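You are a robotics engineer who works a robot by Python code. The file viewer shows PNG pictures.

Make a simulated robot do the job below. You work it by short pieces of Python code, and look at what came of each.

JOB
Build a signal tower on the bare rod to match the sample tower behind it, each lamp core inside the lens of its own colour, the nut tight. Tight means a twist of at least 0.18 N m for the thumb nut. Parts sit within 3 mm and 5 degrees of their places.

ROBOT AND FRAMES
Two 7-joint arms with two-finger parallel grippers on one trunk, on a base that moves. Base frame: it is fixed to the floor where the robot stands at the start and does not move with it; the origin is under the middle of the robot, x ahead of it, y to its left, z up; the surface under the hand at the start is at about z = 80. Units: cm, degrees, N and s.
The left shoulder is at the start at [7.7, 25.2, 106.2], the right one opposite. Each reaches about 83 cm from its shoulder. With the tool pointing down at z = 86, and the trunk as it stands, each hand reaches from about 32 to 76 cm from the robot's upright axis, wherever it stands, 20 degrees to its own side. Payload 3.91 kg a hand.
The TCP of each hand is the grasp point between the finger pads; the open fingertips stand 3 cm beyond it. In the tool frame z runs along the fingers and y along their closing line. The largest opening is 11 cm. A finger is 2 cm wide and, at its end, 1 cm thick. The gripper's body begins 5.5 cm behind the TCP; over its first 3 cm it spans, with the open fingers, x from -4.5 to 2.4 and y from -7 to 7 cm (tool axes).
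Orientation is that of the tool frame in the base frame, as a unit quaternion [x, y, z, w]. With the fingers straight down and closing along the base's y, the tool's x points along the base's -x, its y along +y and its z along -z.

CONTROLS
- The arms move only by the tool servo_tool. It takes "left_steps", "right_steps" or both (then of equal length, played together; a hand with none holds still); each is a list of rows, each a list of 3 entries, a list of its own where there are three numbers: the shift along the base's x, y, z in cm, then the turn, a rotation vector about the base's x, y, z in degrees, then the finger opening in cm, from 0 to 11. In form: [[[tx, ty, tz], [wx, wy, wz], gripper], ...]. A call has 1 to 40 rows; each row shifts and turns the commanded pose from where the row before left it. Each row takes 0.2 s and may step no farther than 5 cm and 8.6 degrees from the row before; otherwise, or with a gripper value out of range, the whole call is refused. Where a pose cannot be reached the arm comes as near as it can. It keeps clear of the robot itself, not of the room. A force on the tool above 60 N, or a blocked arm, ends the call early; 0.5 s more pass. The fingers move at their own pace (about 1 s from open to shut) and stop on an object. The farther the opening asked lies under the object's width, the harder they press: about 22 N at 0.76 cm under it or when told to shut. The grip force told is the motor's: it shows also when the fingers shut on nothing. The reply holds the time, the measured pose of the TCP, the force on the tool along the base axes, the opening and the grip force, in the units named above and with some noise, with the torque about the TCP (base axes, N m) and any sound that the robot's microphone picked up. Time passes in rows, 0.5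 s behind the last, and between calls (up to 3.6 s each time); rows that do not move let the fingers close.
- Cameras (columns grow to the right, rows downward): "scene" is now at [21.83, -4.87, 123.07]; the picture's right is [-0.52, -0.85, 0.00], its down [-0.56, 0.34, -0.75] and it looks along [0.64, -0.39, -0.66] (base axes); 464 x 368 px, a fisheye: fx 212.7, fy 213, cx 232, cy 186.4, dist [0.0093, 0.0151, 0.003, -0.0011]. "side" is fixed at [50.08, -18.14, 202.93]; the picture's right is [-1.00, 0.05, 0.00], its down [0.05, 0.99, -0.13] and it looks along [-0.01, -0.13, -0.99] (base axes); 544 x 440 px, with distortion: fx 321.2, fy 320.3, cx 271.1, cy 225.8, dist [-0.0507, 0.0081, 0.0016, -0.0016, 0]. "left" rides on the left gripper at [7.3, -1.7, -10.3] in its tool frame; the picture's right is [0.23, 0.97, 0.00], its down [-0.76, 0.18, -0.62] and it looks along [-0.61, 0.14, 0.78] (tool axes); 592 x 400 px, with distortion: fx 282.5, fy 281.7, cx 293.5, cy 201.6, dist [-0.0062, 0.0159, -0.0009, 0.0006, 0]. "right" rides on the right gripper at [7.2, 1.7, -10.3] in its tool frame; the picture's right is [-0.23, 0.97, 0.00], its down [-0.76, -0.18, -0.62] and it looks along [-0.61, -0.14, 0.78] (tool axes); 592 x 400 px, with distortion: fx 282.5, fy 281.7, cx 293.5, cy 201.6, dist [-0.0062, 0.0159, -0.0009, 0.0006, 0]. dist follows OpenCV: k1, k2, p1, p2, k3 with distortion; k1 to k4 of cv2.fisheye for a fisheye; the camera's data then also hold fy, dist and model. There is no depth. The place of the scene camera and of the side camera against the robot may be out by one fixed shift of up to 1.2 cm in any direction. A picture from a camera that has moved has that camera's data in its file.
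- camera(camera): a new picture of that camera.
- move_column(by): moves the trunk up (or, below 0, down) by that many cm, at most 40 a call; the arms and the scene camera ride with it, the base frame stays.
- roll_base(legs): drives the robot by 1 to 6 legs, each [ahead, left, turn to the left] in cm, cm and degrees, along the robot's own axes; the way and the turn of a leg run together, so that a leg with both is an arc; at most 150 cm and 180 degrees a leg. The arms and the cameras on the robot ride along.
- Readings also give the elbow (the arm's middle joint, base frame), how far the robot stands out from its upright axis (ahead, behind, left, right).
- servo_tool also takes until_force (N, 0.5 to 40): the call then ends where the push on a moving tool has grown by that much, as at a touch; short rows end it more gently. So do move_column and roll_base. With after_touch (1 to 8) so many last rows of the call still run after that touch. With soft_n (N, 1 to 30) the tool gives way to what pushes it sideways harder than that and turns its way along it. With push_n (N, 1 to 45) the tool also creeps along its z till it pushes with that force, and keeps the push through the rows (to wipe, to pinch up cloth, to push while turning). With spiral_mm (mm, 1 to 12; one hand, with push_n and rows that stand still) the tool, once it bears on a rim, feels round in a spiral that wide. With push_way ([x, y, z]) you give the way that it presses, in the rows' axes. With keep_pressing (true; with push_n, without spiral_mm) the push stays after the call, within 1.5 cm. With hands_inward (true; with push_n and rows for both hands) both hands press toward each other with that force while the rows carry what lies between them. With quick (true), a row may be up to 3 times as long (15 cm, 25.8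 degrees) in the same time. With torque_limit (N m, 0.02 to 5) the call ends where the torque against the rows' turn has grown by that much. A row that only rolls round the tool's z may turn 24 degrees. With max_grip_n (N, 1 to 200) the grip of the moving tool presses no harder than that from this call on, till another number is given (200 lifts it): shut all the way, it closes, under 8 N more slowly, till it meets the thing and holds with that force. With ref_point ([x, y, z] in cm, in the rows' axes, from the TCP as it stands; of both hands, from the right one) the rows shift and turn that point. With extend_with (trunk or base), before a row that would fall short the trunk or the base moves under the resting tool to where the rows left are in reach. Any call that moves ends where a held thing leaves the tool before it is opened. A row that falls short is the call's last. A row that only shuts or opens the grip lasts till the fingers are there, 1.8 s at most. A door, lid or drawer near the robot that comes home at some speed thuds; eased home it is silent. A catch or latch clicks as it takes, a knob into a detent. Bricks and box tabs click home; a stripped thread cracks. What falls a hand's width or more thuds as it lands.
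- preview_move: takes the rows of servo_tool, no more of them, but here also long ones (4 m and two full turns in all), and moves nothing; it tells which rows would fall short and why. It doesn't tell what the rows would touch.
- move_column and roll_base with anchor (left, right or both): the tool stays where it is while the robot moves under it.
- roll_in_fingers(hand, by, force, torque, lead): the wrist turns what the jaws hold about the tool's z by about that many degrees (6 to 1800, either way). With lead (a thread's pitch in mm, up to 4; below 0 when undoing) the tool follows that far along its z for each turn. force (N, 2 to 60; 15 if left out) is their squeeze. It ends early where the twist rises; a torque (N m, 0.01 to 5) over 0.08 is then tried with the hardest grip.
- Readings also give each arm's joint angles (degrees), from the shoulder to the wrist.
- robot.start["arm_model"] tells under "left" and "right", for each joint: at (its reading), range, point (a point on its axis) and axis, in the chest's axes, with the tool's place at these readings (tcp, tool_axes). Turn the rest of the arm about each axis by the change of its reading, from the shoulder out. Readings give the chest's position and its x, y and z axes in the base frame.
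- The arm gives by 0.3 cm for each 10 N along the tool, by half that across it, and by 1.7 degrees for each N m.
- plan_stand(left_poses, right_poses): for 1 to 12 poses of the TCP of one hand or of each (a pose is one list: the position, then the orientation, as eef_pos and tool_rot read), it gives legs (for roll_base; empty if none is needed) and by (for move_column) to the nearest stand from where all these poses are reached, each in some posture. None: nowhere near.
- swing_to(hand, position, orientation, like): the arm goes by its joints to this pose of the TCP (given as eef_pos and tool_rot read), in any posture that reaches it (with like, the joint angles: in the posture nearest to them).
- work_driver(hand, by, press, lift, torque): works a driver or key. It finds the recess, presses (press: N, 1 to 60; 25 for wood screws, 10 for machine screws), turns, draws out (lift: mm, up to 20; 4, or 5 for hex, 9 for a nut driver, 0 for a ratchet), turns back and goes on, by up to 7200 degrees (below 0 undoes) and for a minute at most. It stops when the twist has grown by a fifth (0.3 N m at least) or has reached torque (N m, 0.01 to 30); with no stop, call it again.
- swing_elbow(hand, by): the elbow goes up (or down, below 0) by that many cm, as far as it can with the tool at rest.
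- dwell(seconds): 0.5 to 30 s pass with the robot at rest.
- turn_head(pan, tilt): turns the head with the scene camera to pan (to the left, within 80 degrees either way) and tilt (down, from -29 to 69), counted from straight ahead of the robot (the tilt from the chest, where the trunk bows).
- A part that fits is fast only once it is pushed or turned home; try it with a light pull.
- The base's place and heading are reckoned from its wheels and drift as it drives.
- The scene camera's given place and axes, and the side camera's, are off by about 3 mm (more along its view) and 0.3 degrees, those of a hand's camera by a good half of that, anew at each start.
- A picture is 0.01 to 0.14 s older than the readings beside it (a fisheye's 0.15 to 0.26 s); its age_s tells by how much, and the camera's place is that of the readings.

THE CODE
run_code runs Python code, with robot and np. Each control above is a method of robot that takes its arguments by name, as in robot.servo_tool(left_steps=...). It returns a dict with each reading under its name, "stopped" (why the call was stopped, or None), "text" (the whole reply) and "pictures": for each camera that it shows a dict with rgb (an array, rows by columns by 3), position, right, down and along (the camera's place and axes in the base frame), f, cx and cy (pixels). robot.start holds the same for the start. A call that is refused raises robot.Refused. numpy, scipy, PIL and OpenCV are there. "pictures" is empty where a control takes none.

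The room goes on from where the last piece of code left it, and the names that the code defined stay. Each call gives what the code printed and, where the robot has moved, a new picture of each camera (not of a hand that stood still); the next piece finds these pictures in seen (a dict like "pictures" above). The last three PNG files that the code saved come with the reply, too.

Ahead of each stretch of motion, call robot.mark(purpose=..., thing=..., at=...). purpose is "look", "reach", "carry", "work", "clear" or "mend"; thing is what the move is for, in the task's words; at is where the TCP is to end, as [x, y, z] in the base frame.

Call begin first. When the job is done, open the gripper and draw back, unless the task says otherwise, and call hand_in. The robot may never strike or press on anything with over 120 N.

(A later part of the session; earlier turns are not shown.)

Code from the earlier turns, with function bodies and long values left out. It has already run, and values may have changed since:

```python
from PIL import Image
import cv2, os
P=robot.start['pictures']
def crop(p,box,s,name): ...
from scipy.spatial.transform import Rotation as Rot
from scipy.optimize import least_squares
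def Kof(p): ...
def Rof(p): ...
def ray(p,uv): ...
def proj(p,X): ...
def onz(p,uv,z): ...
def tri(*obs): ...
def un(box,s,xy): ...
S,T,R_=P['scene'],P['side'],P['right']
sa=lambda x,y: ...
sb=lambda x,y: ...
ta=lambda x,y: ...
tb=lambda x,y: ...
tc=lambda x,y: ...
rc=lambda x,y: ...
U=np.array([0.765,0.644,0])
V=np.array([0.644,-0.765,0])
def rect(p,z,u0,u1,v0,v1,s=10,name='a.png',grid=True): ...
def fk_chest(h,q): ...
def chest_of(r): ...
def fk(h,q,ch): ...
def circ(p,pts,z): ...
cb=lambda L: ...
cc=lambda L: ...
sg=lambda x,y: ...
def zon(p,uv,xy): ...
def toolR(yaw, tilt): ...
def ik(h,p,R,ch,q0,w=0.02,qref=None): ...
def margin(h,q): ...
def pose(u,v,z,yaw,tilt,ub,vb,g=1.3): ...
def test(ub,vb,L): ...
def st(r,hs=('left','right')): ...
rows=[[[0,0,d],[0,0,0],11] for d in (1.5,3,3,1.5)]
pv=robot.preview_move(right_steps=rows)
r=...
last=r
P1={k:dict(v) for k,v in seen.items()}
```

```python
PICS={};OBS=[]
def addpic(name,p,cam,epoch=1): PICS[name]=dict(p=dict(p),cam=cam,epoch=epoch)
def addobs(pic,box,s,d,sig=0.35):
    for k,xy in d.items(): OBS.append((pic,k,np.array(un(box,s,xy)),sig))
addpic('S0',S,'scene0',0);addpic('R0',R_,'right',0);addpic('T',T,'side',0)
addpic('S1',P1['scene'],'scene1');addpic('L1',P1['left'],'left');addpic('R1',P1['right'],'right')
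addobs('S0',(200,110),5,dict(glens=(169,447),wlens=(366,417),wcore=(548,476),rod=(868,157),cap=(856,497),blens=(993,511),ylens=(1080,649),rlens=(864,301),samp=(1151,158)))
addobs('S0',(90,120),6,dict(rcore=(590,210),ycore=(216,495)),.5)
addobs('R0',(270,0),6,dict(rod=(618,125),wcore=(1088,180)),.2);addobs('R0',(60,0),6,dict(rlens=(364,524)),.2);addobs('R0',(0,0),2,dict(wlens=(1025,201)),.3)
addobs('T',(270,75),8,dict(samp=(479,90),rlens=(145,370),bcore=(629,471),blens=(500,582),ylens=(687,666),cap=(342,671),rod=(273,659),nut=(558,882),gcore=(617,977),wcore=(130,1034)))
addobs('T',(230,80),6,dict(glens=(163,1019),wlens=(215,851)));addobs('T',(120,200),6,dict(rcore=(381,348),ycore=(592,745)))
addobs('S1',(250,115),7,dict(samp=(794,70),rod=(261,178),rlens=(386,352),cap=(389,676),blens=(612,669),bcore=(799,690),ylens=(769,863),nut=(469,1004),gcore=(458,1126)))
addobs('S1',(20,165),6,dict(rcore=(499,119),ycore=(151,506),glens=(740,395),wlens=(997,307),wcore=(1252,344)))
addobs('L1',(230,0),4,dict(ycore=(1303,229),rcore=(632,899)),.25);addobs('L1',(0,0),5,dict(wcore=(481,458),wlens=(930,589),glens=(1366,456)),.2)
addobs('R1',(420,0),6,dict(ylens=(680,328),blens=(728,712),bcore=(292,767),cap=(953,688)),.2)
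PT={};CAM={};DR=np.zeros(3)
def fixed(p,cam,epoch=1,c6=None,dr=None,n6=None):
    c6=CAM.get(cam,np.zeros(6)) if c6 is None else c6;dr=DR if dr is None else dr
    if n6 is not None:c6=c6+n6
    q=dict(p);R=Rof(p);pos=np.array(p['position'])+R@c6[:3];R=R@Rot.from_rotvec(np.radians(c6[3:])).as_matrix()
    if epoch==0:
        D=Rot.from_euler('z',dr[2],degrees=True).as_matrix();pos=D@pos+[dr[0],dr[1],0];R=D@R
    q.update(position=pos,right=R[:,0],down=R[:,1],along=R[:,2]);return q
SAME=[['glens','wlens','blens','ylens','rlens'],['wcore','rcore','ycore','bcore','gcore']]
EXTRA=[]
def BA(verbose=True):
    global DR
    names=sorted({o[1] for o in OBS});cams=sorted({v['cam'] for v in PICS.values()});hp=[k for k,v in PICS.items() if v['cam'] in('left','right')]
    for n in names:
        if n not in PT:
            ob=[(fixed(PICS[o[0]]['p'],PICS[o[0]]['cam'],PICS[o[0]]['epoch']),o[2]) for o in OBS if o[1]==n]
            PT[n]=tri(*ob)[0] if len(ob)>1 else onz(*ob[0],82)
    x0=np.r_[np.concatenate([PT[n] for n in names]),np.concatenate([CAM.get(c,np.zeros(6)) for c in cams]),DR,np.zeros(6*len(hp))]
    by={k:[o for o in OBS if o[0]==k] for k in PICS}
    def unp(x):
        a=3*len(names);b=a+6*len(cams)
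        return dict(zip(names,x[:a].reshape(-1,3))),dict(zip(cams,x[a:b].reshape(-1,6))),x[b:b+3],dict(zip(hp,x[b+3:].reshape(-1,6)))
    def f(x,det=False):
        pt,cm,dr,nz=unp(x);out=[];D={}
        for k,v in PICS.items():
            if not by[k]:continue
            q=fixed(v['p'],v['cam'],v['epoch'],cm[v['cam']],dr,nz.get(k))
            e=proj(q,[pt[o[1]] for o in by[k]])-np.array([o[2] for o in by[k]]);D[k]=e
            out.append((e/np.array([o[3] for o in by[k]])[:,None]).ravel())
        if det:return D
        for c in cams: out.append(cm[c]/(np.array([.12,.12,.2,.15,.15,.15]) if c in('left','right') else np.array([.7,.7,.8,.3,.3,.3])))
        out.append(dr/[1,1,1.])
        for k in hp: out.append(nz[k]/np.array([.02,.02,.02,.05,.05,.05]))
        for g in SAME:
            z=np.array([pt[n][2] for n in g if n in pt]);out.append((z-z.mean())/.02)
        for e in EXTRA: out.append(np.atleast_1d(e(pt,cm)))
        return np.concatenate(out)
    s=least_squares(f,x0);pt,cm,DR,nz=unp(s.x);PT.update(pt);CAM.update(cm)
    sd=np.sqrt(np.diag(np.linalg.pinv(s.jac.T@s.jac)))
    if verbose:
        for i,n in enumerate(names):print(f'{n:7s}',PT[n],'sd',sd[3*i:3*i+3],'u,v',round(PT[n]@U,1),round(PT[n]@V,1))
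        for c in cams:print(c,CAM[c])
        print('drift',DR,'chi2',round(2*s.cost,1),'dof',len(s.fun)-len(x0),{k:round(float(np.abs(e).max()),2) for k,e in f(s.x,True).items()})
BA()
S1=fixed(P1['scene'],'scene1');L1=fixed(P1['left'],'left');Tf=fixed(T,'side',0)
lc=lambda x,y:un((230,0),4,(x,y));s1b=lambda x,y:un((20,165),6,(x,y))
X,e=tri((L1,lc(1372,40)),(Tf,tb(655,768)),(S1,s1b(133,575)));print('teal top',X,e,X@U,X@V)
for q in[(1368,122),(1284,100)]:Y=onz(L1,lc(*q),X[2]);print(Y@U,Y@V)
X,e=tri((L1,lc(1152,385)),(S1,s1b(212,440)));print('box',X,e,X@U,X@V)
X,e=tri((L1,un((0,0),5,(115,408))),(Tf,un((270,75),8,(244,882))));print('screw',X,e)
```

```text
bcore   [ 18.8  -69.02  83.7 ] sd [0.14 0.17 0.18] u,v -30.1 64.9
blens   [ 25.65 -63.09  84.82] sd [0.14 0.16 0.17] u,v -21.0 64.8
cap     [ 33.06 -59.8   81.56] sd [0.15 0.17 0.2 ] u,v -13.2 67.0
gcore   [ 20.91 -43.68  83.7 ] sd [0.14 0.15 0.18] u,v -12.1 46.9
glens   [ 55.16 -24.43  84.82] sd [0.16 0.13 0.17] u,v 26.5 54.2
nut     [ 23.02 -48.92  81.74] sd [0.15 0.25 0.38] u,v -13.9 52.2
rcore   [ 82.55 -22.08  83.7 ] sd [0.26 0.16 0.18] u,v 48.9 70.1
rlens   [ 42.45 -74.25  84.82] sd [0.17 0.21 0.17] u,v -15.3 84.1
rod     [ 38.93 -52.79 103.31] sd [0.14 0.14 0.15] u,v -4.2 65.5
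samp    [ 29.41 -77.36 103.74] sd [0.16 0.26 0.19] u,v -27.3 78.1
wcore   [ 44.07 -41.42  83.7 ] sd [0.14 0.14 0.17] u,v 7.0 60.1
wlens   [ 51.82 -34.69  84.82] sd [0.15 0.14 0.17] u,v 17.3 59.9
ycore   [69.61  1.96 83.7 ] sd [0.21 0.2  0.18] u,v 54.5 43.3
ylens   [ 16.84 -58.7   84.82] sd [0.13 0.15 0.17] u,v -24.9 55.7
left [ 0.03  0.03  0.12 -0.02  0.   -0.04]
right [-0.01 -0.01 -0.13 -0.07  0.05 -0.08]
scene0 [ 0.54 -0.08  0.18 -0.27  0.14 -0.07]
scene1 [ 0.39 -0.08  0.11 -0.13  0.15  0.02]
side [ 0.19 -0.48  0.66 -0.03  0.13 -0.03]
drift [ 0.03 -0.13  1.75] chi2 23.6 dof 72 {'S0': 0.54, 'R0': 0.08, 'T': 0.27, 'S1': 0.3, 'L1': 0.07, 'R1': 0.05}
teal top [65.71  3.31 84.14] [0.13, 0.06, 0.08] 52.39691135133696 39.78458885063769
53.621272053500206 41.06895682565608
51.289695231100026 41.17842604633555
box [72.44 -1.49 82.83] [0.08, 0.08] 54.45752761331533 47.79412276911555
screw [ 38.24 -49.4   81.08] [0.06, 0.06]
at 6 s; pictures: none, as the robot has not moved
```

```python
HD=-49.9+1.75
V=np.array([np.cos(np.radians(HD)),np.sin(np.radians(HD)),0]);U=np.array([-V[1],V[0],0]);Z=np.array([0,0,1.])
def uvz(X):X=np.array(X);return np.stack([X@U,X@V,X[...,2]],-1)
def W(u,v,z):return u*U+v*V+z*Z
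def TR(yaw,tilt):return toolR(HD+yaw,tilt)
def cur(h,r=None):
    r=last if r is None else r
    return np.array(r[h+'_eef_pos']),Rot.from_quat(r[h+'_tool_rot']).as_matrix()
ch=chest_of(last)
print('robot',uvz(np.r_[last['robot x, y, heading'][:2],0]))
for n in PT:print(n,uvz(PT[n]))
def swingsim(h,q1,n=11):
    q0=np.array(last[h+'_joint angles']);p0=fk(h,q0,ch)[0];p1=fk(h,q1,ch)[0]
    for s in np.linspace(0,1,n):
        p,R,pts,_=fk(h,q0+(np.array(q1)-q0)*s,ch);d=p1-p0;t=np.clip((p-p0)@d/(d@d),0,1)
        print(round(s,1),'tip',uvz(p+3*R[:,2]).round(),'wrist',uvz(pts[5]).round(),'elbow',uvz(pts[3]).round(),'off line',round(np.linalg.norm(p-p0-t*d),1))
R=TR(25,45);hdir=R[:,2]*[1,1,0]/np.sin(np.radians(45))
pre=PT['ycore']*[1,1,0]+Z*92-hdir*4-1.3*R[:,2]
for seed in ([70,60,-40,120,-130,60,20],[60,75,-40,120,-130,50,20],[90,60,-70,120,-130,50,20],[20,100,10,120,-130,40,20]):
    q,e,er=ik('left',pre,R,ch,seed,w=.1);print(q.round(),e,er,uvz(fk('left',q,ch)[2][3]))
    q2,e,er=ik('left',PT['ycore']*[1,1,0]+Z*83.2-1.3*R[:,2],R,ch,q,w=.1);print('  ',q2.round(),e,er,uvz(fk('left',q2,ch)[2][3]))
q,e,er=ik('left',pre,R,ch,[70,60,-40,120,-130,60,20],w=.1)
swingsim('left',q)
```

```text
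robot [2.38 5.24 0.  ]
bcore [-32.04  63.95  83.7 ]
blens [-22.98  64.11  84.82]
cap [-15.27  66.6   81.56]
gcore [-13.57  46.49  83.7 ]
glens [24.79 55.   84.82]
nut [-15.49  51.8   81.74]
rcore [46.76 71.52 83.7 ]
rlens [-17.91  83.63  84.82]
rod [ -6.22  65.3  103.31]
samp [-29.7   77.25 103.74]
wcore [ 5.19 60.25 83.7 ]
wlens [15.45 60.41 84.82]
ycore [53.16 44.98 83.7 ]
ylens [-26.62  54.96  84.82]
[  20.   44.   44.  144. -136.  104.   30.] 1.3459180816448335 0.7099036872517167 [52.    9.29 83.68]
   [  11.   39.   34.  137. -149.   85.   30.] 0.0018179386531539368 0.002283137866511534 [49.69  5.33 82.21]
[  84.  119.  -62.  144. -130.   51.   76.] 1.3482869025814705 0.7141957468084753 [ 57.81   2.08 115.69]
   [  83.  106.  -77.  137. -153.   51.   87.] 0.0030971294067838762 0.004142377180640395 [ 60.18   7.35 110.77]
[ 104.  115.  -76.  144. -128.   59.   68.] 1.3485024121277462 0.7137172507405262 [ 58.68   1.21 110.47]
   [ 101.  106.  -92.  137. -151.   54.   81.] 0.002937223627068162 0.0038494762002997127 [ 60.24   6.2  108.29]
[   0.   55.   52.  144. -130.   90.   43.] 1.3463659651900057 0.7107557141208615 [56.09  4.54 90.78]
   [  -2.   52.   35.  137. -146.   76.   44.] 0.0018997102473253568 0.002314612874569609 [54.65  3.32 88.94]
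0.0 tip [ 26.  52. 104.] wrist [ 26.  52. 126.] elbow [ 49.  37. 112.] off line 0.0
0.1 tip [ 22.  62. 105.] wrist [ 27.  51. 123.] elbow [ 50.  37. 107.] off line 9.2
0.2 tip [ 20.  69. 112.] wrist [ 29.  50. 121.] elbow [ 50.  37. 103.] off line 16.2
0.3 tip [ 23.  70. 121.] wrist [ 31.  49. 119.] elbow [50. 36. 99.] off line 20.6
0.4 tip [ 26.  64. 128.] wrist [ 33.  48. 116.] elbow [50. 34. 94.] off line 22.6
0.5 tip [ 27.  56. 131.] wrist [ 36.  46. 114.] elbow [51. 31. 91.] off line 21.9
0.6 tip [ 25.  50. 127.] wrist [ 39.  43. 111.] elbow [51. 27. 88.] off line 18.1
0.7 tip [ 23.  49. 117.] wrist [ 42.  40. 109.] elbow [51. 23. 85.] off line 10.7
0.8 tip [ 28.  51. 106.] wrist [ 44.  37. 108.] elbow [52. 19. 84.] off line 2.0
0.9 tip [39. 51. 96.] wrist [ 46.  33. 107.] elbow [52. 14. 83.] off line 2.9
1.0 tip [53. 43. 91.] wrist [ 47.  29. 107.] elbow [52.  9. 84.] off line 0.0
at 6 s; pictures: none, as the robot has not moved
```

```python
def tcp(G,R,g=1.3):return np.array(G)-g*R[:,2]
def xyz(n,z):return np.r_[PT[n][:2],z]
R=TR(10,45)
pre=tcp(xyz('ycore',97),R)
for seed in ([70,60,-40,120,-130,60,20],[60,75,-40,120,-130,50,20],[90,70,-60,120,-130,50,20],[110,70,-70,120,-130,50,20]):
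    q,e,er=ik('left',pre,R,ch,seed,w=1);print(q.round(),round(e,2),round(er,2),uvz(fk('left',q,ch)[2][3]))
    q2=q
    for G,RR in [(xyz('ycore',83.4),R),(xyz('ycore',97),R),(W(30,52,106),TR(-18,45)),(xyz('rod',108),TR(-40,45)),(xyz('rod',87),TR(-40,45))]:
        q2,e,er=ik('left',tcp(G,RR),RR,ch,q2,w=1);print('     ',q2.round(),round(e,2),round(er,2),uvz(fk('left',q2,ch)[2][3]))
qL,e,er=ik('left',pre,R,ch,[90,70,-60,120,-130,50,20],w=1)
swingsim('left',qL)
```

```text
[  36.   47.   44.  135. -124.  108.   15.] 0.37 0.11 [53.12 15.5  84.99]
      [  19.   29.   42.  133. -137.   89.    2.] 0.11 0.12 [45.37  7.62 78.34]
      [  32.   48.   46.  135. -122.  106.   16.] 0.12 0.1 [53.7  13.99 85.54]
      [  85.   43.   -7.  135. -113.  115.   33.] 0.35 0.33 [50.05 33.52 93.67]
      [ 110.   -4.  -42.   86. -136.   95.   23.] 0.28 0.11 [ 23.75  45.12 101.04]
      [  87.    3.  -53.   92. -148.   77.   23.] 0.07 0.09 [27.37 40.63 88.42]
[  83.  121.  -54.  135. -106.   41.   44.] 0.19 0.11 [ 57.13   1.41 116.98]
      [  88.  111.  -81.  133. -143.   34.   66.] 0.29 0.41 [ 59.52   4.7  111.66]
      [  92.  118.  -59.  135. -107.   45.   43.] 0.22 0.28 [ 57.83   1.02 114.31]
      [119.  73. -55. 135. -99.  80.  43.] 0.21 0.22 [ 58.72  24.06 107.13]
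      [ 129.   10.  -70.   86. -111.   74.   37.] 0.28 0.14 [ 30.55  45.23 110.99]
      [ 109.   13.  -82.   92. -132.   61.   43.] 0.07 0.12 [32.17 44.62 99.08]
[ 101.  116.  -64.  135. -106.   51.   40.] 0.14 0.07 [ 58.46   1.14 111.69]
      [ 102.  111.  -92.  133. -140.   37.   59.] 0.25 0.34 [ 59.56   3.55 109.23]
      [ 108.  115.  -69.  135. -107.   54.   40.] 0.18 0.22 [ 58.7   1.1 110. ]
      [127.  74. -64. 134. -98.  78.  44.] 0.16 0.16 [ 58.89  23.43 108.36]
      [ 132.   11.  -75.   86. -108.   71.   38.] 0.27 0.14 [ 31.08  44.87 112.72]
      [ 113.   13.  -86.   92. -130.   58.   46.] 0.08 0.13 [ 32.36  44.94 100.86]
[ 114.  114.  -73.  135. -107.   57.   38.] 0.13 0.05 [ 58.95   1.38 108.5 ]
      [ 113.  111. -100.  133. -137.   40.   54.] 0.23 0.29 [ 59.46   2.74 107.17]
      [ 120.  113.  -78.  135. -108.   59.   38.] 0.17 0.18 [ 59.04   1.44 107.18]
      [134.  75. -72. 134. -97.  75.  44.] 0.13 0.13 [ 58.98  22.9  109.37]
      [ 136.   11.  -79.   86. -105.   67.   39.] 0.27 0.13 [ 31.44  44.47 114.31]
      [ 116.   13.  -90.   92. -128.   55.   49.] 0.09 0.14 [ 32.41  45.15 102.48]
0.0 tip [ 26.  52. 104.] wrist [ 26.  52. 126.] elbow [ 49.  37. 112.] off line 0.0
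0.1 tip [ 30.  61. 103.] wrist [ 31.  52. 123.] elbow [ 52.  34. 110.] off line 7.9
0.2 tip [ 35.  67. 107.] wrist [ 34.  51. 121.] elbow [ 55.  31. 109.] off line 15.1
0.3 tip [ 40.  70. 112.] wrist [ 38.  49. 119.] elbow [ 57.  28. 108.] off line 20.4
0.4 tip [ 43.  69. 119.] wrist [ 41.  47. 117.] elbow [ 59.  24. 107.] off line 23.2
0.5 tip [ 42.  66. 122.] wrist [ 44.  45. 115.] elbow [ 60.  20. 107.] off line 23.1
0.6 tip [ 39.  62. 122.] wrist [ 46.  42. 114.] elbow [ 61.  16. 107.] off line 19.7
0.7 tip [ 36.  58. 116.] wrist [ 48.  40. 113.] elbow [ 61.  12. 107.] off line 13.7
0.8 tip [ 38.  55. 108.] wrist [ 49.  37. 112.] elbow [ 61.   8. 108.] off line 6.9
0.9 tip [ 44.  51. 100.] wrist [ 50.  34. 112.] elbow [ 60.   5. 110.] off line 2.3
1.0 tip [53. 46. 96.] wrist [ 51.  31. 111.] elbow [ 58.   1. 112.] off line 0.0
at 6 s; pictures: none, as the robot has not moved
```

```python
quat=lambda R:Rot.from_matrix(R).as_quat().tolist()
robot.mark(purpose='reach',thing='yellow lamp core',at=tcp(xyz('ycore',83.45),R).round(1).tolist())
try:
    r=robot.swing_to(hand='left',position=pre.tolist(),orientation=quat(R),like=qL.round(1).tolist());last=r;print(r['text'])
except robot.Refused as e: print('refused',e)
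```

```text
t: 11.8
left_eef_pos: [68.85, 2.46, 97.89]
left_tool_rot: [0.874, -0.302, 0.361, 0.124]
left_contact_force: [-0.1, 0.1, -0.2]
left_torque: [0.01, -0.01, 0.0]
left_finger_gap: 11.01
left_grasp_force: 0.0
left_joint angles: [98.0, 116.7, -62.6, 135.0, -106.5, 49.1, 41.2]
left_elbow: [44.25, 38.11, 112.71]
right_eef_pos: [-8.96, -73.17, 113.04]
right_tool_rot: [0.403, 0.915, 0.0, -0.001]
right_contact_force: [0.1, -0.1, -0.2]
right_torque: [0.02, 0.01, 0.0]
right_finger_gap: 10.99
right_grasp_force: 0.0
right_joint angles: [21.7, 121.3, 18.6, 74.1, 118.5, -103.4, -4.4]
right_elbow: [-25.01, -48.52, 123.44]
trunk travel left (down, up): [-32.5, 18.9]
robot x, y, heading: [5.27, -2.31, -47.4]
stands out: [47.5, 31.1, 63.1, 65.1]
chest position: [8.89, -6.67, 107.38]
chest axes: [[0.5713, -0.624, -0.5332], [0.7376, 0.6753, 0.0], [0.3601, -0.3933, 0.846]]
head pan, tilt: [2.9, 41.1]
at 12 s; pictures: scene, left, side
```

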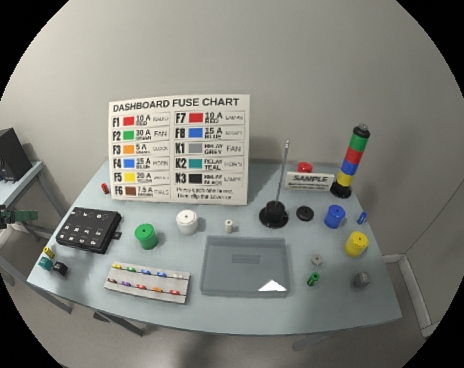

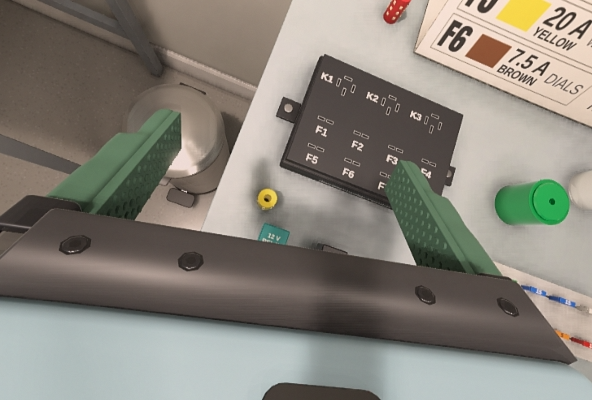

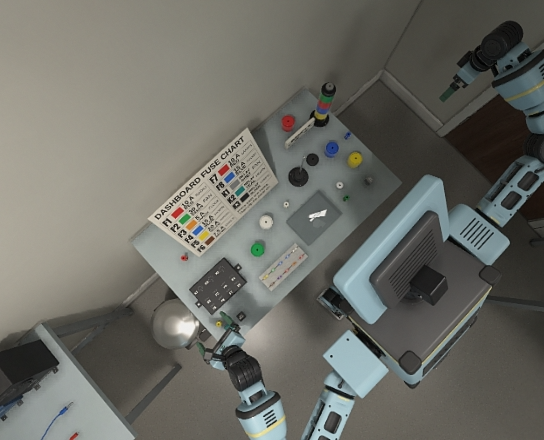

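```python
from scipy.ndimage import map_coordinates, gaussian_filter
def findcircle(p,C,rad,span=0.4,it=3,angs=None,sign=0,free=True,axis=None):
    """fit a level circle of about this radius near C; returns centre (at C's height), radius, pixel, rms"""
    im=np.stack([gaussian_filter(p['rgb'][...,k].astype(float),.5) for k in range(3)],-1)
    C=np.array(C,float);A=np.radians(np.arange(0,360,7.5) if angs is None else angs);r=rad
    for k in range(it):
        sp=span*(1 if k==0 else .6);rs=np.linspace(-sp,sp,61)*min(rad,.6)+r;E=[];Wt=[]
        for a in A:
            d=np.array([np.cos(a),np.sin(a),0]);uv=proj(p,C+rs[:,None]*d)
            pr=np.stack([map_coordinates(im[...,c],[uv[:,1],uv[:,0]],order=3 if False else 1,mode='nearest') for c in range(3)],-1)
            g=np.gradient(gaussian_filter(pr,(2.5,0)),axis=0)
            g=np.linalg.norm(g,axis=1) if sign==0 else np.clip(sign*g.sum(1),0,None)
            i=g.argmax();m=np.clip(g-.6*g[i],0,None);lo=hi=i
            while lo>0 and m[lo-1]>0:lo-=1
            while hi<60 and m[hi+1]>0:hi+=1
            if m[lo:hi+1].sum()<=0:continue
            E.append((C+d*(rs[lo:hi+1]@m[lo:hi+1])/m[lo:hi+1].sum())[:2]);Wt.append(g[i])
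        E=np.array(E);Wt=np.clip(np.array(Wt)/np.median(Wt),0,1)
        f=lambda x:Wt*(np.linalg.norm(E-x[:2],axis=1)-(x[2] if free else rad))
        s=least_squares(f,[C[0],C[1],r],loss='cauchy',f_scale=.015);C[:2]=s.x[:2];r=s.x[2] if free else rad
    return C,r,proj(p,C)[0],float(np.median(np.abs(s.fun)))
def show(p,circles,name,half=45,s=8,ctr=None):
    c=proj(p,circles[0][0])[0] if ctr is None else ctr;x0,y0=int(c[0]-half),int(c[1]-half)
    im=np.array(Image.fromarray(p['rgb']).crop((x0,y0,x0+2*half,y0+2*half)).resize((2*half*s,)*2,Image.BICUBIC))
    for C,r in circles:
        a=np.radians(np.arange(0,360,12));uv=proj(p,np.array(C)+r*np.c_[np.cos(a),np.sin(a),0*a])
        for q in (uv-[x0,y0]+.5)*s-.5:cv2.circle(im,(int(round(q[0])),int(round(q[1]))),1,(255,0,255),-1)
    if name:Image.fromarray(im).save(name)
    return im
npic=[1]
def sight(h,items,p=None,sig=.2,half=30):
    p=seen[h] if p is None else p;npic[0]+=1;nm=f'{h[0].upper()}{npic[0]}';addpic(nm,p,h);q=fixed(p,h);ims=[]
    for n,rad,*guess in items:
        C0=onz(q,guess[0],PT[n][2]) if guess else PT[n]
        C,r,uv,e=findcircle(q,C0,rad,span=.7,sign=(-1 if n=='rod' else 1));print(nm,n,'off',C-PT[n],'dia',round(2*r,3),'px',uv,'rms',round(e,3))
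        OBS.append((nm,n,uv,sig));ims.append(show(q,[(C,r)],None,half,6))
    Image.fromarray(np.hstack(ims)).save('s.png');return nm
def path(h,wps,gap,vmax=3.2,wmax=7.,start=None,ease=True,cut=0.):
    """rows through waypoints [(p,R)], smooth speed; gap: number or (from,to,fraction)"""
    p0,R0=cur(h) if start is None else start
    ps=np.array([p0]+[w[0] for w in wps]);Rs=Rot.from_matrix([R0]+[w[1] for w in wps])
    cost=np.maximum(np.linalg.norm(np.diff(ps,axis=0),axis=1)/vmax,np.degrees((Rs[1:]*Rs[:-1].inv()).magnitude())/wmax)+1e-6
    cs=np.r_[0,np.cumsum(cost)];n=max(1,int(np.ceil(cs[-1]+(1.2 if ease and cs[-1]>.6 else 0))))
    w=np.ones(n)
    if ease and n>=3:w[0]=.55;w[-1]=.4
    t=np.r_[0,np.cumsum(w)]/w.sum()*cs[-1]
    from scipy.spatial.transform import Slerp
    def at(tt):return np.stack([np.interp(tt,cs,ps[:,k]) for k in range(3)],-1)
    Pn=at(t)
    if cut>0:
        for i in range(1,n):
            c=min(cut,t[i],cs[-1]-t[i]);Pn[i]=at(t[i]+np.linspace(-c,c,9)).mean(0)
    Rn=Slerp(cs,Rs)(np.clip(t,0,cs[-1]));rows=[]
    for i in range(n):
        g=gap if np.isscalar(gap) else (gap[0] if (i+1)/n<gap[2] else gap[1])
        rows.append([(Pn[i+1]-Pn[i]).tolist(),np.degrees((Rn[i+1]*Rn[i].inv()).as_rotvec()).tolist(),float(g)])
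    return rows
def go(h,rows,**k):
    global last
    r=robot.servo_tool(**{h+'_steps':rows},**k);last=r;st(r,(h,))
    for l in r['text'].split('\n'):
        if not any(l.startswith(x) for x in('t:','left_','right_','trunk','robot x','stands','chest','head','left joints','right joints')):print('  >',l)
    return r
sight('left',[('ycore',.35),('glens',.35)]);BA()
```

```text
L2 ycore off [0.39 0.14 0.  ] dia 0.713 px [267.2  197.67] rms 0.012
L2 glens off [0.38 0.11 0.  ] dia 0.692 px [551.7  201.27] rms 0.008
bcore   [ 18.88 -69.1   83.61] sd [0.13 0.15 0.15] u,v -32.0 64.1
blens   [ 25.74 -63.16  84.73] sd [0.12 0.15 0.15] u,v -23.0 64.2
cap     [ 33.17 -59.87  81.47] sd [0.12 0.15 0.17] u,v -15.2 66.7
gcore   [ 21.   -43.71  83.61] sd [0.12 0.14 0.15] u,v -13.5 46.6
glens   [ 55.34 -24.43  84.73] sd [0.06 0.06 0.15] u,v 24.9 55.1
nut     [ 23.11 -48.96  81.65] sd [0.12 0.24 0.36] u,v -15.4 51.9
rcore   [ 82.85 -22.09  83.61] sd [0.11 0.07 0.15] u,v 47.0 71.7
rlens   [ 42.58 -74.36  84.73] sd [0.13 0.18 0.15] u,v -17.9 83.8
rod     [ 39.05 -52.86 103.27] sd [0.1  0.11 0.15] u,v -6.2 65.4
samp    [ 29.5  -77.48 103.69] sd [0.14 0.24 0.18] u,v -29.7 77.4
wcore   [ 44.22 -41.46  83.6 ] sd [0.08 0.1  0.15] u,v 5.3 60.4
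wlens   [ 51.99 -34.72  84.73] sd [0.07 0.09 0.15] u,v 15.6 60.6
ycore   [69.86  2.05 83.61] sd [0.06 0.06 0.15] u,v 53.4 45.1
ylens   [ 16.91 -58.76  84.73] sd [0.12 0.14 0.15] u,v -26.6 55.0
left [ 0.1   0.1   0.18 -0.08  0.05  0.  ]
right [-0.02  0.   -0.08 -0.1   0.03 -0.07]
scene0 [ 0.47 -0.06  0.13 -0.26  0.12 -0.06]
scene1 [ 0.33 -0.1   0.14 -0.12  0.14  0.05]
side [ 0.16 -0.48  0.41 -0.06  0.1  -0.01]
drift [ 0.12 -0.16  1.74] chi2 25.3 dof 76 {'S0': 0.55, 'R0': 0.07, 'T': 0.29, 'S1': 0.33, 'L1': 0.08, 'R1': 0.05, 'L2': 0.02}
at 12 s; pictures: s.png
```

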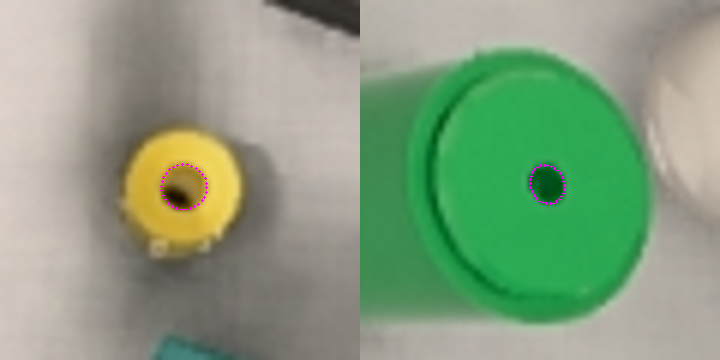

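```python
PL2=dict(seen['left']);lastL2=last
R=TR(10,45)
r=go('left',path('left',[(tcp(xyz('ycore',87.3),R),R)],3.4,vmax=2.5))
print(Rot.from_matrix(cur('left')[1]@R.T).as_rotvec(degrees=True), cur('left')[0]-tcp(xyz('ycore',87.3),R))
```

```text
t 13.2 stopped: None
left p [69.13  2.66 88.12] F [0.4, -0.2, 0.0] T [0.0, 0.0, 0.01] gap 3.46 grip 0.0 q [  96  113  -81  134 -131   38   55] elb [45.61, 37.33, 111.44]
[-0.14  0.16  0.17] [-0.01  0.04 -0.1 ]
at 13 s; pictures: scene, left, side
```

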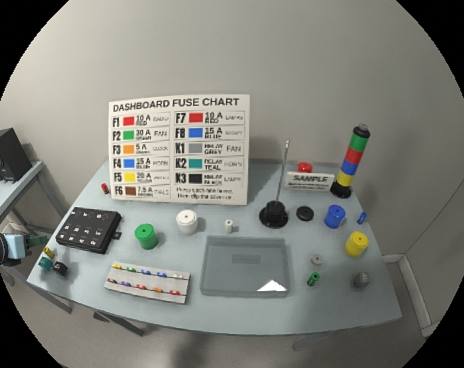

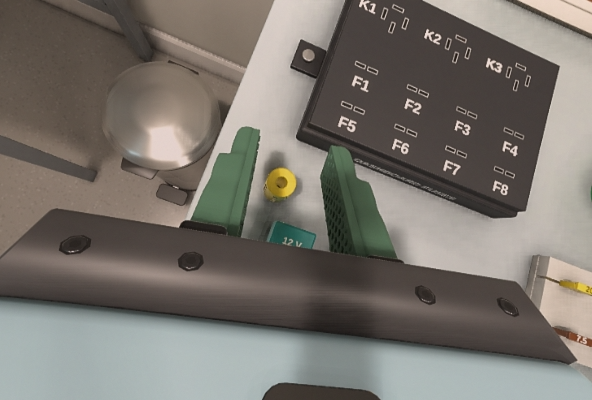

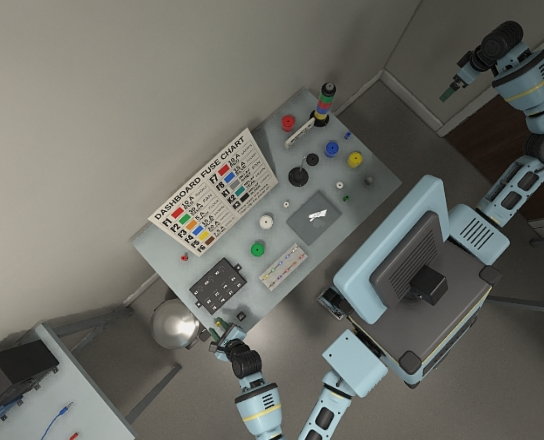

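```python
sight('left',[('ycore',.35)]);BA(False);print(PT['ycore'],CAM['left'])
PL3=dict(seen['left']);lastL3=last
crop(PL3,(210,110,390,265),7,'a.png')
a=np.array(Image.fromarray(PL2['rgb']).crop((135,95,205,180)).resize((700,850),Image.BICUBIC));b=np.array(Image.fromarray(PL2['rgb']).crop((370,145,440,230)).resize((700,850),Image.BICUBIC))
Image.fromarray(np.hstack([a,b])).save('b.png')
```

```text
L3 ycore off [-0.07  0.09  0.  ] dia 0.729 px [281.06 181.99] rms 0.004
[69.85  2.08 83.59] [ 0.12  0.04  0.14 -0.17  0.02 -0.01]
at 13 s; pictures: s.png, a.png, b.png
```

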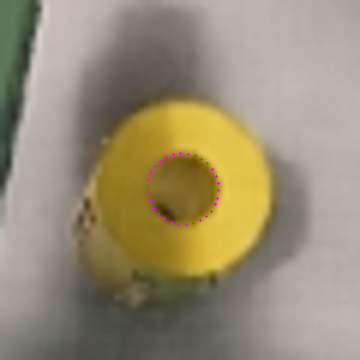

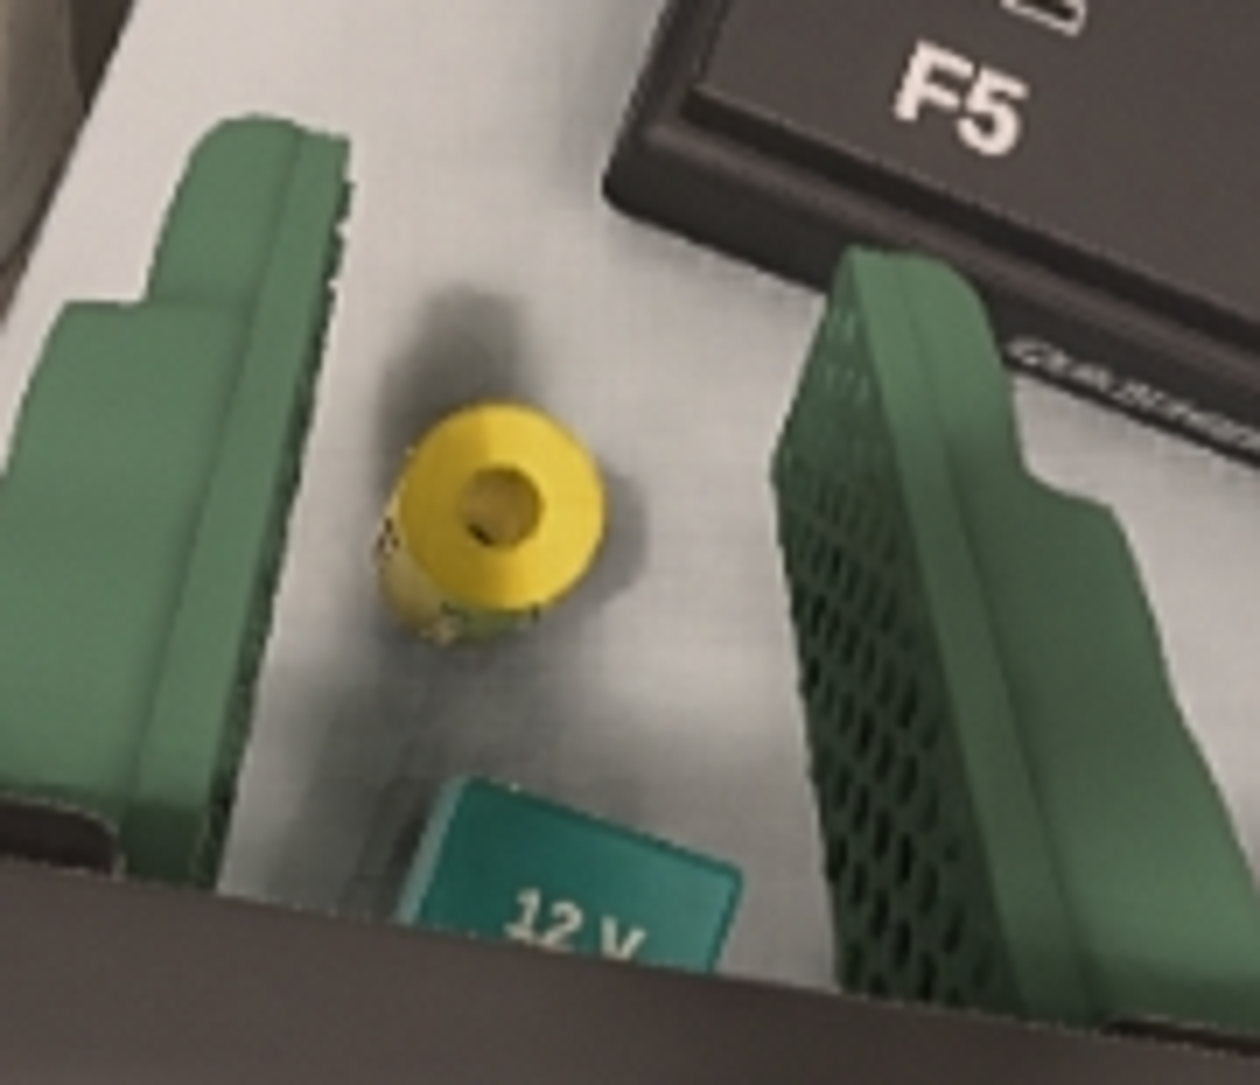

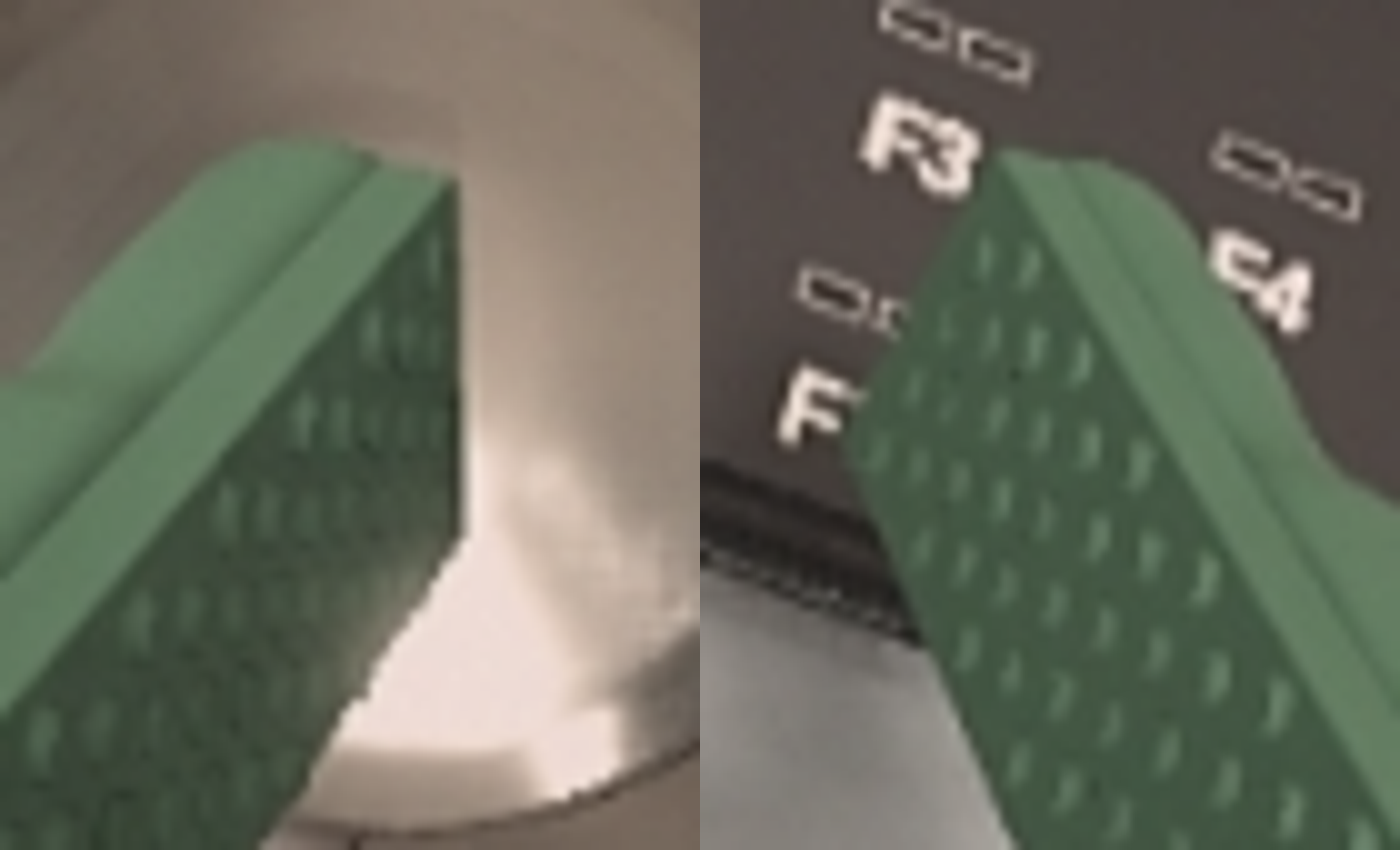

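```python
def ony(p,r,h,uv,y):
    t,R=cur(h,r);o,d=ray(fixed(p,h),uv);o=R.T@(o-t);d=R.T@d;return o+d*(y-o[1])/d[1]
def onzt(p,r,h,uv,z):
    t,R=cur(h,r);o,d=ray(fixed(p,h),uv);o=R.T@(o-t);d=R.T@d;return o+d*(z-o[2])/d[2]
for uv,y in [(un((135,95),10,(457,178)),-5.505),(un((135,95),10,(465,535)),-5.505),(un((370,145),10,(300,150)),5.505),(un((370,145),10,(143,440)),5.505)]:
    print(ony(PL2,lastL2,'left',uv,y),onzt(PL2,lastL2,'left',uv,3))
g=last['left_finger_gap'];print(g)
for xy in [(349,140),(848,248),(772,470)]:print(onzt(PL3,lastL3,'left',un((210,110),7,xy),3))
q=fixed(PL3,'left');Rr=TR(10,45);hd=np.array([Rr[0,2],Rr[1,2],0]);hd/=np.linalg.norm(hd)
for a,b in [((467,775),(1368,122)),((743,872),(1284,100))]:
    X,e=tri((q,un((210,110),7,a)),(fixed(P1['left'],'left'),lc(*b)));d=X-PT['ycore'];print(X,e,'h',d@hd,'y',d@Rr[:,1],'dz',d[2])
X,e=tri((q,un((210,110),7,(603,192))),(fixed(P1['left'],'left'),lc(1115,348)));d=X-PT['ycore'];print(X,e,'h',d@hd,'y',d@Rr[:,1],'dz',d[2])
C,rr,uv,e=findcircle(q,PT['ycore'],.9,span=.3,angs=np.arange(-120,60,5)+HD);print(C,2*rr,e)
```

```text
[ 1.31 -5.5   2.43] [ 1.05 -5.68  3.  ]
[-0.56 -5.5   2.44] [-0.91 -5.68  3.  ]
[1.2  5.51 2.65] [1.04 5.7  3.  ]
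[-0.73  5.5   2.67] [-0.94  5.69  3.  ]
3.46
[ 0.9 -1.8  3. ]
[0.89 1.95 3.  ]
[-1.15  1.97  3.  ]
[67.92  3.47 83.64] [0.01, 0.01] h -2.379697501271812 y 0.09582565396318518 dz 0.05085871285584176
[66.06  1.77 83.81] [0.03, 0.03] h -2.787926903425117 y 2.576980710443554 dz 0.22884958203366068
[72.53 -1.04 80.42] [0.06, 0.06] h 4.032055946902408 y 0.7950049129396461 dz -3.1685470939647757
[69.82  2.1  83.59] 1.79794531302252 0.004462947813973293
at 13 s; pictures: none, as the robot has not moved
```

```python
R=TR(10,45)
hold=lambda g,n=1:[[[0,0,0],[0,0,0],g]]*n
rows=path('left',[(tcp(xyz('ycore',83.35),R),R)],3.4,vmax=1.5)
r=go('left',rows+hold(3.4)+hold(0))
print(Rot.from_matrix(cur('left')[1]@R.T).as_rotvec(degrees=True), cur('left')[0]-tcp(xyz('ycore',83.35),R))
```

```text
t 14.8 stopped: None
left p [69.24  2.66 84.55] F [-0.5, -0.8, 0.8] T [-0.02, -0.05, 0.01] gap 1.69 grip 21.9 q [  96  111  -88  133 -142   35   62] elb [46.97, 37.02, 110.24]
[ 0.21 -0.16 -0.3 ] [0.11 0.01 0.28]
at 15 s; pictures: scene, left, side
```

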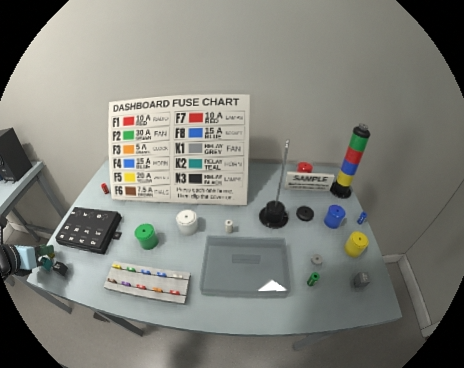

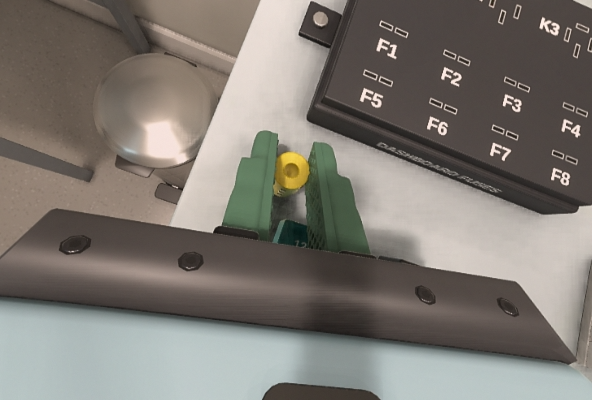

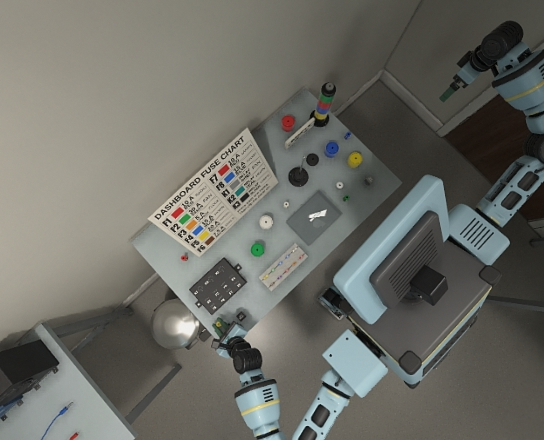

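```python
r=robot.camera(camera='left');print(r['text']);print(r.keys())
print(seen['left']['position'],r['pictures']['left']['position'])
for rr,p in[(robot.start,P['left']),(lastL2,PL2),(lastL3,PL3),(last,seen['left']),(r,r['pictures']['left'])]:
    if 'left_eef_pos' in rr:
        t,Rt=cur('left',rr);print(np.round(Rt.T@(p['position']-t),3),np.round(Rot.from_matrix(Rt.T@Rof(p)).as_rotvec(degrees=True),2))
```

```text
taken
dict_keys(['stopped', 'text', 'taken', 'pictures'])
[68.5   5.23 96.86] [68.5   5.23 96.86]
[  7.25  -1.77 -10.21] [-32.56 -25.8   73.89]
[  7.33  -1.68 -10.3 ] [-32.38 -25.87  73.83]
[  7.26  -1.69 -10.46] [-32.57 -25.68  73.82]
[  7.16  -1.61 -10.24] [-32.55 -25.83  73.78]
at 15 s; pictures: none, as the robot has not moved
```

```python
def mount(s):
    rt=np.array([.2275*s,.9738,0]);rt/=np.linalg.norm(rt);al=np.array([-.607,.1418*s,.782]);al-=rt*(al@rt);al/=np.linalg.norm(al)
    return np.array([7.25,-1.7*s,-10.3]),np.array([rt,np.cross(al,rt),al]).T
MT={'left':mount(1),'right':mount(-1)}
def tool_of(h,p):
    R=Rot.from_matrix(Rof(p)@MT[h][1].T).as_matrix();return np.array(p['position'])-R@MT[h][0],R
def shot(h):return robot.camera(camera=h)['pictures'][h]
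cur_r=cur
def cur(h,r=None):return tool_of(h,shot(h)) if r is None else cur_r(h,r)
for h,rr,p in[('left',robot.start,P['left']),('right',robot.start,P['right']),('left',lastL2,PL2),('left',lastL3,PL3),('left',last,seen['left'])]:
    a,A=tool_of(h,p);b,B=cur_r(h,rr);print(a-b,Rot.from_matrix(A@B.T).as_rotvec(degrees=True))
print('err',cur('left')[0]-tcp(xyz('ycore',83.35),R),Rot.from_matrix(cur('left')[1]@R.T).as_rotvec(degrees=True))
HELD={}
def grasped(h,n,rout,H,p=None):
    p=shot(h) if p is None else p;q=fixed(p,h);t,Rt=tool_of(h,p)
    C,r,uv,e=findcircle(q,PT[n],.35,span=.7,sign=1);C2,r2,uv2,e2=findcircle(q,C,rout,span=.25)
    print('hole',C-PT[n],round(2*r,3),uv,round(e,3),'| rim',C2-PT[n],round(2*r2,3),round(e2,3))
    HELD[h]=dict(n=n,top=Rt.T@(C-t),up=Rt.T@Z,H=H,uv=uv,rout=rout,dout=2*r2);print(HELD[h])
    show(q,[(C,r),(C2,r2)],'s.png',int(rout*28)+10,6)
grasped('left','ycore',.9,3.5)
ch=chest_of(last)
def simrows(h,rows,every=2,w=1):
    p,Rr=cur(h);q=np.array(last[h+'_joint angles'])
    for i,(d,wv,g) in enumerate(rows):
        p=p+d;Rr=Rot.from_rotvec(wv,degrees=True).as_matrix()@Rr;q,e,er=ik(h,p,Rr,ch,q,w=w)
        if i%every==0 or i==len(rows)-1:
            pts=fk(h,q,ch)[2];print(i,'tcp',uvz(p).round(1),'wrist',uvz(pts[5]).round(),'elb',uvz(pts[3]).round(),q.round(),round(e,1),round(er,1))
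def hvec(yaw):return np.array([np.cos(np.radians(HD+yaw)),np.sin(np.radians(HD+yaw)),0])
Rp=TR(-40,45)
wps=[(tcp(xyz('ycore',91),R),R),(tcp(W(40,53,99),TR(-8,45)),TR(-8,45)),(tcp(W(12,58,108.3),TR(-33,45)),TR(-33,45)),(tcp(xyz('rod',108.3)-3.5*hvec(-40),Rp),Rp)]
rows=path('left',wps,0,vmax=4,cut=.9);simrows('left',rows);print(robot.preview_move(left_steps=rows)['text'])
```

```text
[ 0.   -0.08 -0.09] [ 0.07 -0.01 -0.13]
[-0.14  0.18  0.01] [-0.    0.04 -0.12]
[ 0.06 -0.03  0.05] [ 0.1  -0.13 -0.01]
[-0.09  0.03  0.12] [-0.09 -0.01 -0.1 ]
[-0.08 -0.05 -0.11] [ 0.04  0.02 -0.04]
err [ 0.04 -0.04  0.17] [ 0.24 -0.14 -0.34]
hole [ 0.06 -0.04  0.  ] 0.742 [290.98 170.1 ] 0.005 | rim [ 0.07 -0.04  0.  ] 1.777 0.009
{'n': 'ycore', 'top': array([ 0.06, -0.01,  1.27]), 'up': array([ 0.71, -0.  , -0.71]), 'H': 3.5, 'uv': array([290.98, 170.1 ]), 'rout': 0.9, 'dout': np.float64(1.777359984157311)}
0 tcp [53.3 44.2 86.6] wrist [ 51.  31. 100.] elb [ 59.   3. 111.] [  96.  112.  -84.  134. -136.   37.   58.] 0.0 0.1
2 tcp [51.2 45.4 93.1] wrist [ 49.  32. 106.] elb [ 59.   3. 112.] [  96.  113.  -71.  136. -119.   44.   48.] 0.0 0.1
4 tcp [45.3 49.  96.8] wrist [ 46.  36. 110.] elb [ 60.   9. 109.] [  99.  102.  -61.  136. -111.   55.   43.] 0.0 0.0
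6 tcp [ 39.   52.1 100.2] wrist [ 41.  39. 114.] elb [ 61.  16. 107.] [ 104.   88.  -56.  134. -107.   66.   40.] 0.0 0.0
8 tcp [ 31.7  53.7 102.7] wrist [ 35.  41. 116.] elb [ 59.  24. 105.] [ 109.   74.  -55.  133. -107.   76.   43.] 0.0 0.0
10 tcp [ 24.3  55.  105.2] wrist [ 29.  43. 119.] elb [ 55.  31. 106.] [ 115.   59.  -56.  130. -107.   82.   45.] 0.0 0.0
12 tcp [ 17.   56.4 107.7] wrist [ 23.  45. 121.] elb [ 50.  37. 107.] [ 120.   46.  -58.  123. -107.   85.   45.] 0.0 0.0
14 tcp [  9.5  58.1 109.2] wrist [ 17.  47. 123.] elb [ 44.  41. 108.] [ 123.   33.  -61.  115. -109.   84.   43.] 0.0 0.0
16 tcp [  1.9  60.4 109.2] wrist [ 10.  50. 123.] elb [ 37.  44. 109.] [ 125.   21.  -64.  104. -112.   82.   42.] 0.0 0.0
18 tcp [ -3.3  62.  109.2] wrist [  5.  52. 123.] elb [ 33.  45. 110.] [ 126.   13.  -66.   94. -113.   79.   39.] 0.0 0.0
every row is in reach
at 15 s; pictures: scene, side, s.png
```

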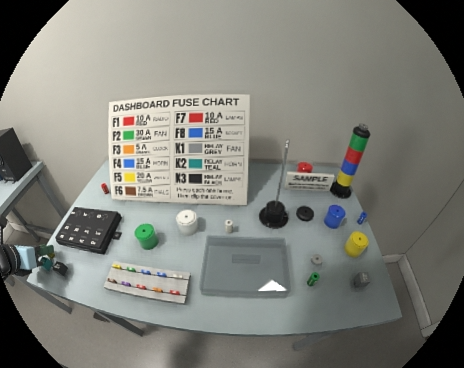

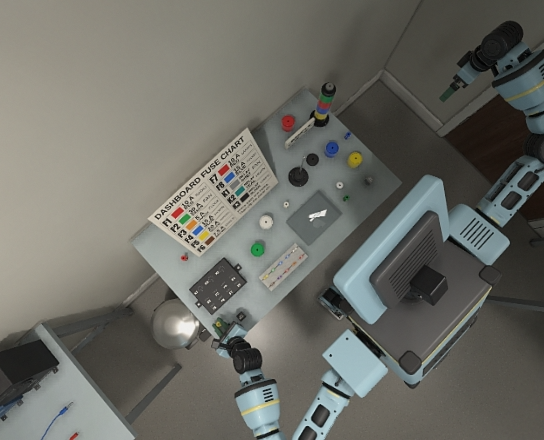

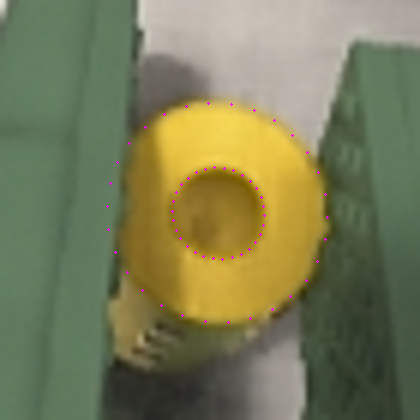

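```python
wps=[(tcp(xyz('ycore',91),R),R),(tcp(W(40,53,99),TR(-8,45)),TR(-8,45)),(tcp(W(12,57.5,108),TR(-33,45)),TR(-33,45)),(tcp(xyz('rod',108)-4.3*hvec(-40),Rp),Rp)]
robot.mark(purpose='carry',thing='yellow lamp core',at=tcp(xyz('rod',87.9),Rp).round(1).tolist())
r=go('left',path('left',wps,0,vmax=4,cut=.9))
print('err',cur('left')[0]-wps[-1][0],Rot.from_matrix(cur('left')[1]@Rp.T).as_rotvec(degrees=True))
```

```text
t 19.1 stopped: None
left p [ 38.79 -47.61 108.81] F [-0.6, -1.0, -1.3] T [-0.02, 0.0, -0.02] gap 1.68 grip 21.8 q [ 124   14  -65   96 -114   81   40] elb [54.71, -11.59, 108.77]
err [-0.05 -0.09 -0.21] [-0.23  0.32  0.09]
at 19 s; pictures: scene, left, side
```

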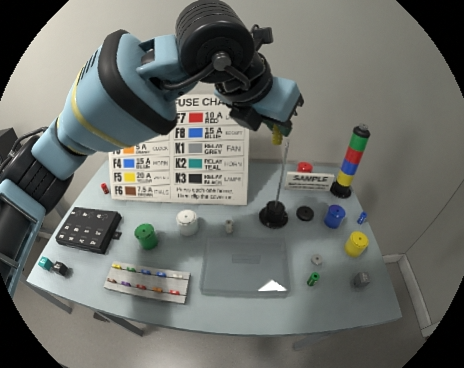

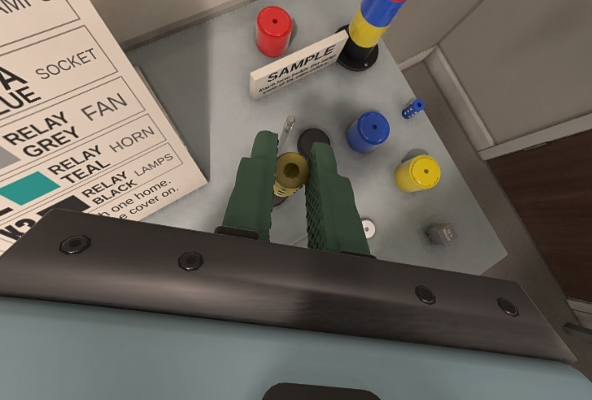

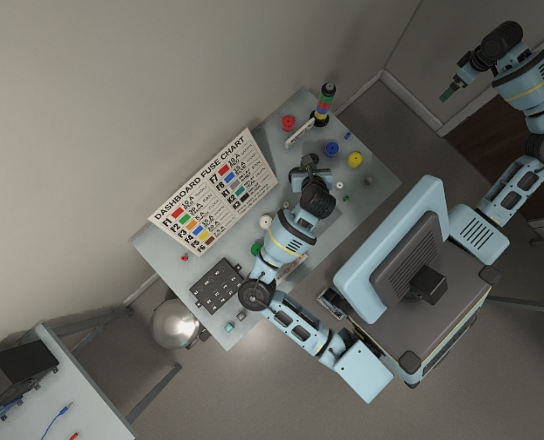

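```python
p=shot('left');PL4=p;q=fixed(p,'left');t,Rt=tool_of('left',p)
def checkheld(h,p):
    q=fixed(p,h);t,Rt=tool_of(h,p);C0=t+Rt@HELD[h]['top'];C,r,uv,e=findcircle(q,C0,.35,span=.6,sign=1);print('held hole moved',C-C0,'dia',round(2*r,3),uv-HELD[h]['uv'],round(e,3));return C,r
C,r=checkheld('left',p)
print(proj(q,PT['rod']))
im=show(q,[(PT['rod'],.21),(C,r)],'a.png',50,10,ctr=(291,150))
ps=[shot('left')['rgb'].astype(float) for i in range(3)];print([np.abs(x-p['rgb']).mean() for x in ps])
m=np.mean(ps+[p['rgb']],0);crop(np.clip(m*1.3,0,255).astype(np.uint8),(271,101,311,151),20,'b.png')
sight('left',[('rlens',.35),('blens',.35),('ylens',.35),('bcore',.35)],p)
```

```text
held hole moved [-0.    0.01  0.  ] dia 0.763 [0.03 0.13] 0.004
[[289.58 122.92]]
[np.float64(1.2210543355855856), np.float64(2.46511402027027), np.float64(6.789165259009009)]
L4 rlens off [0.   0.04 0.  ] dia 0.636 px [274.44  20.66] rms 0.012
L4 blens off [ 0.13 -0.02  0.  ] dia 0.668 px [373.99 126.67] rms 0.011
L4 ylens off [0.16 0.01 0.  ] dia 0.626 px [425.83 170.68] rms 0.009
L4 bcore off [0.13 0.09 0.  ] dia 0.651 px [418.7  104.46] rms 0.011
at 19 s; pictures: a.png, b.png, s.png
```

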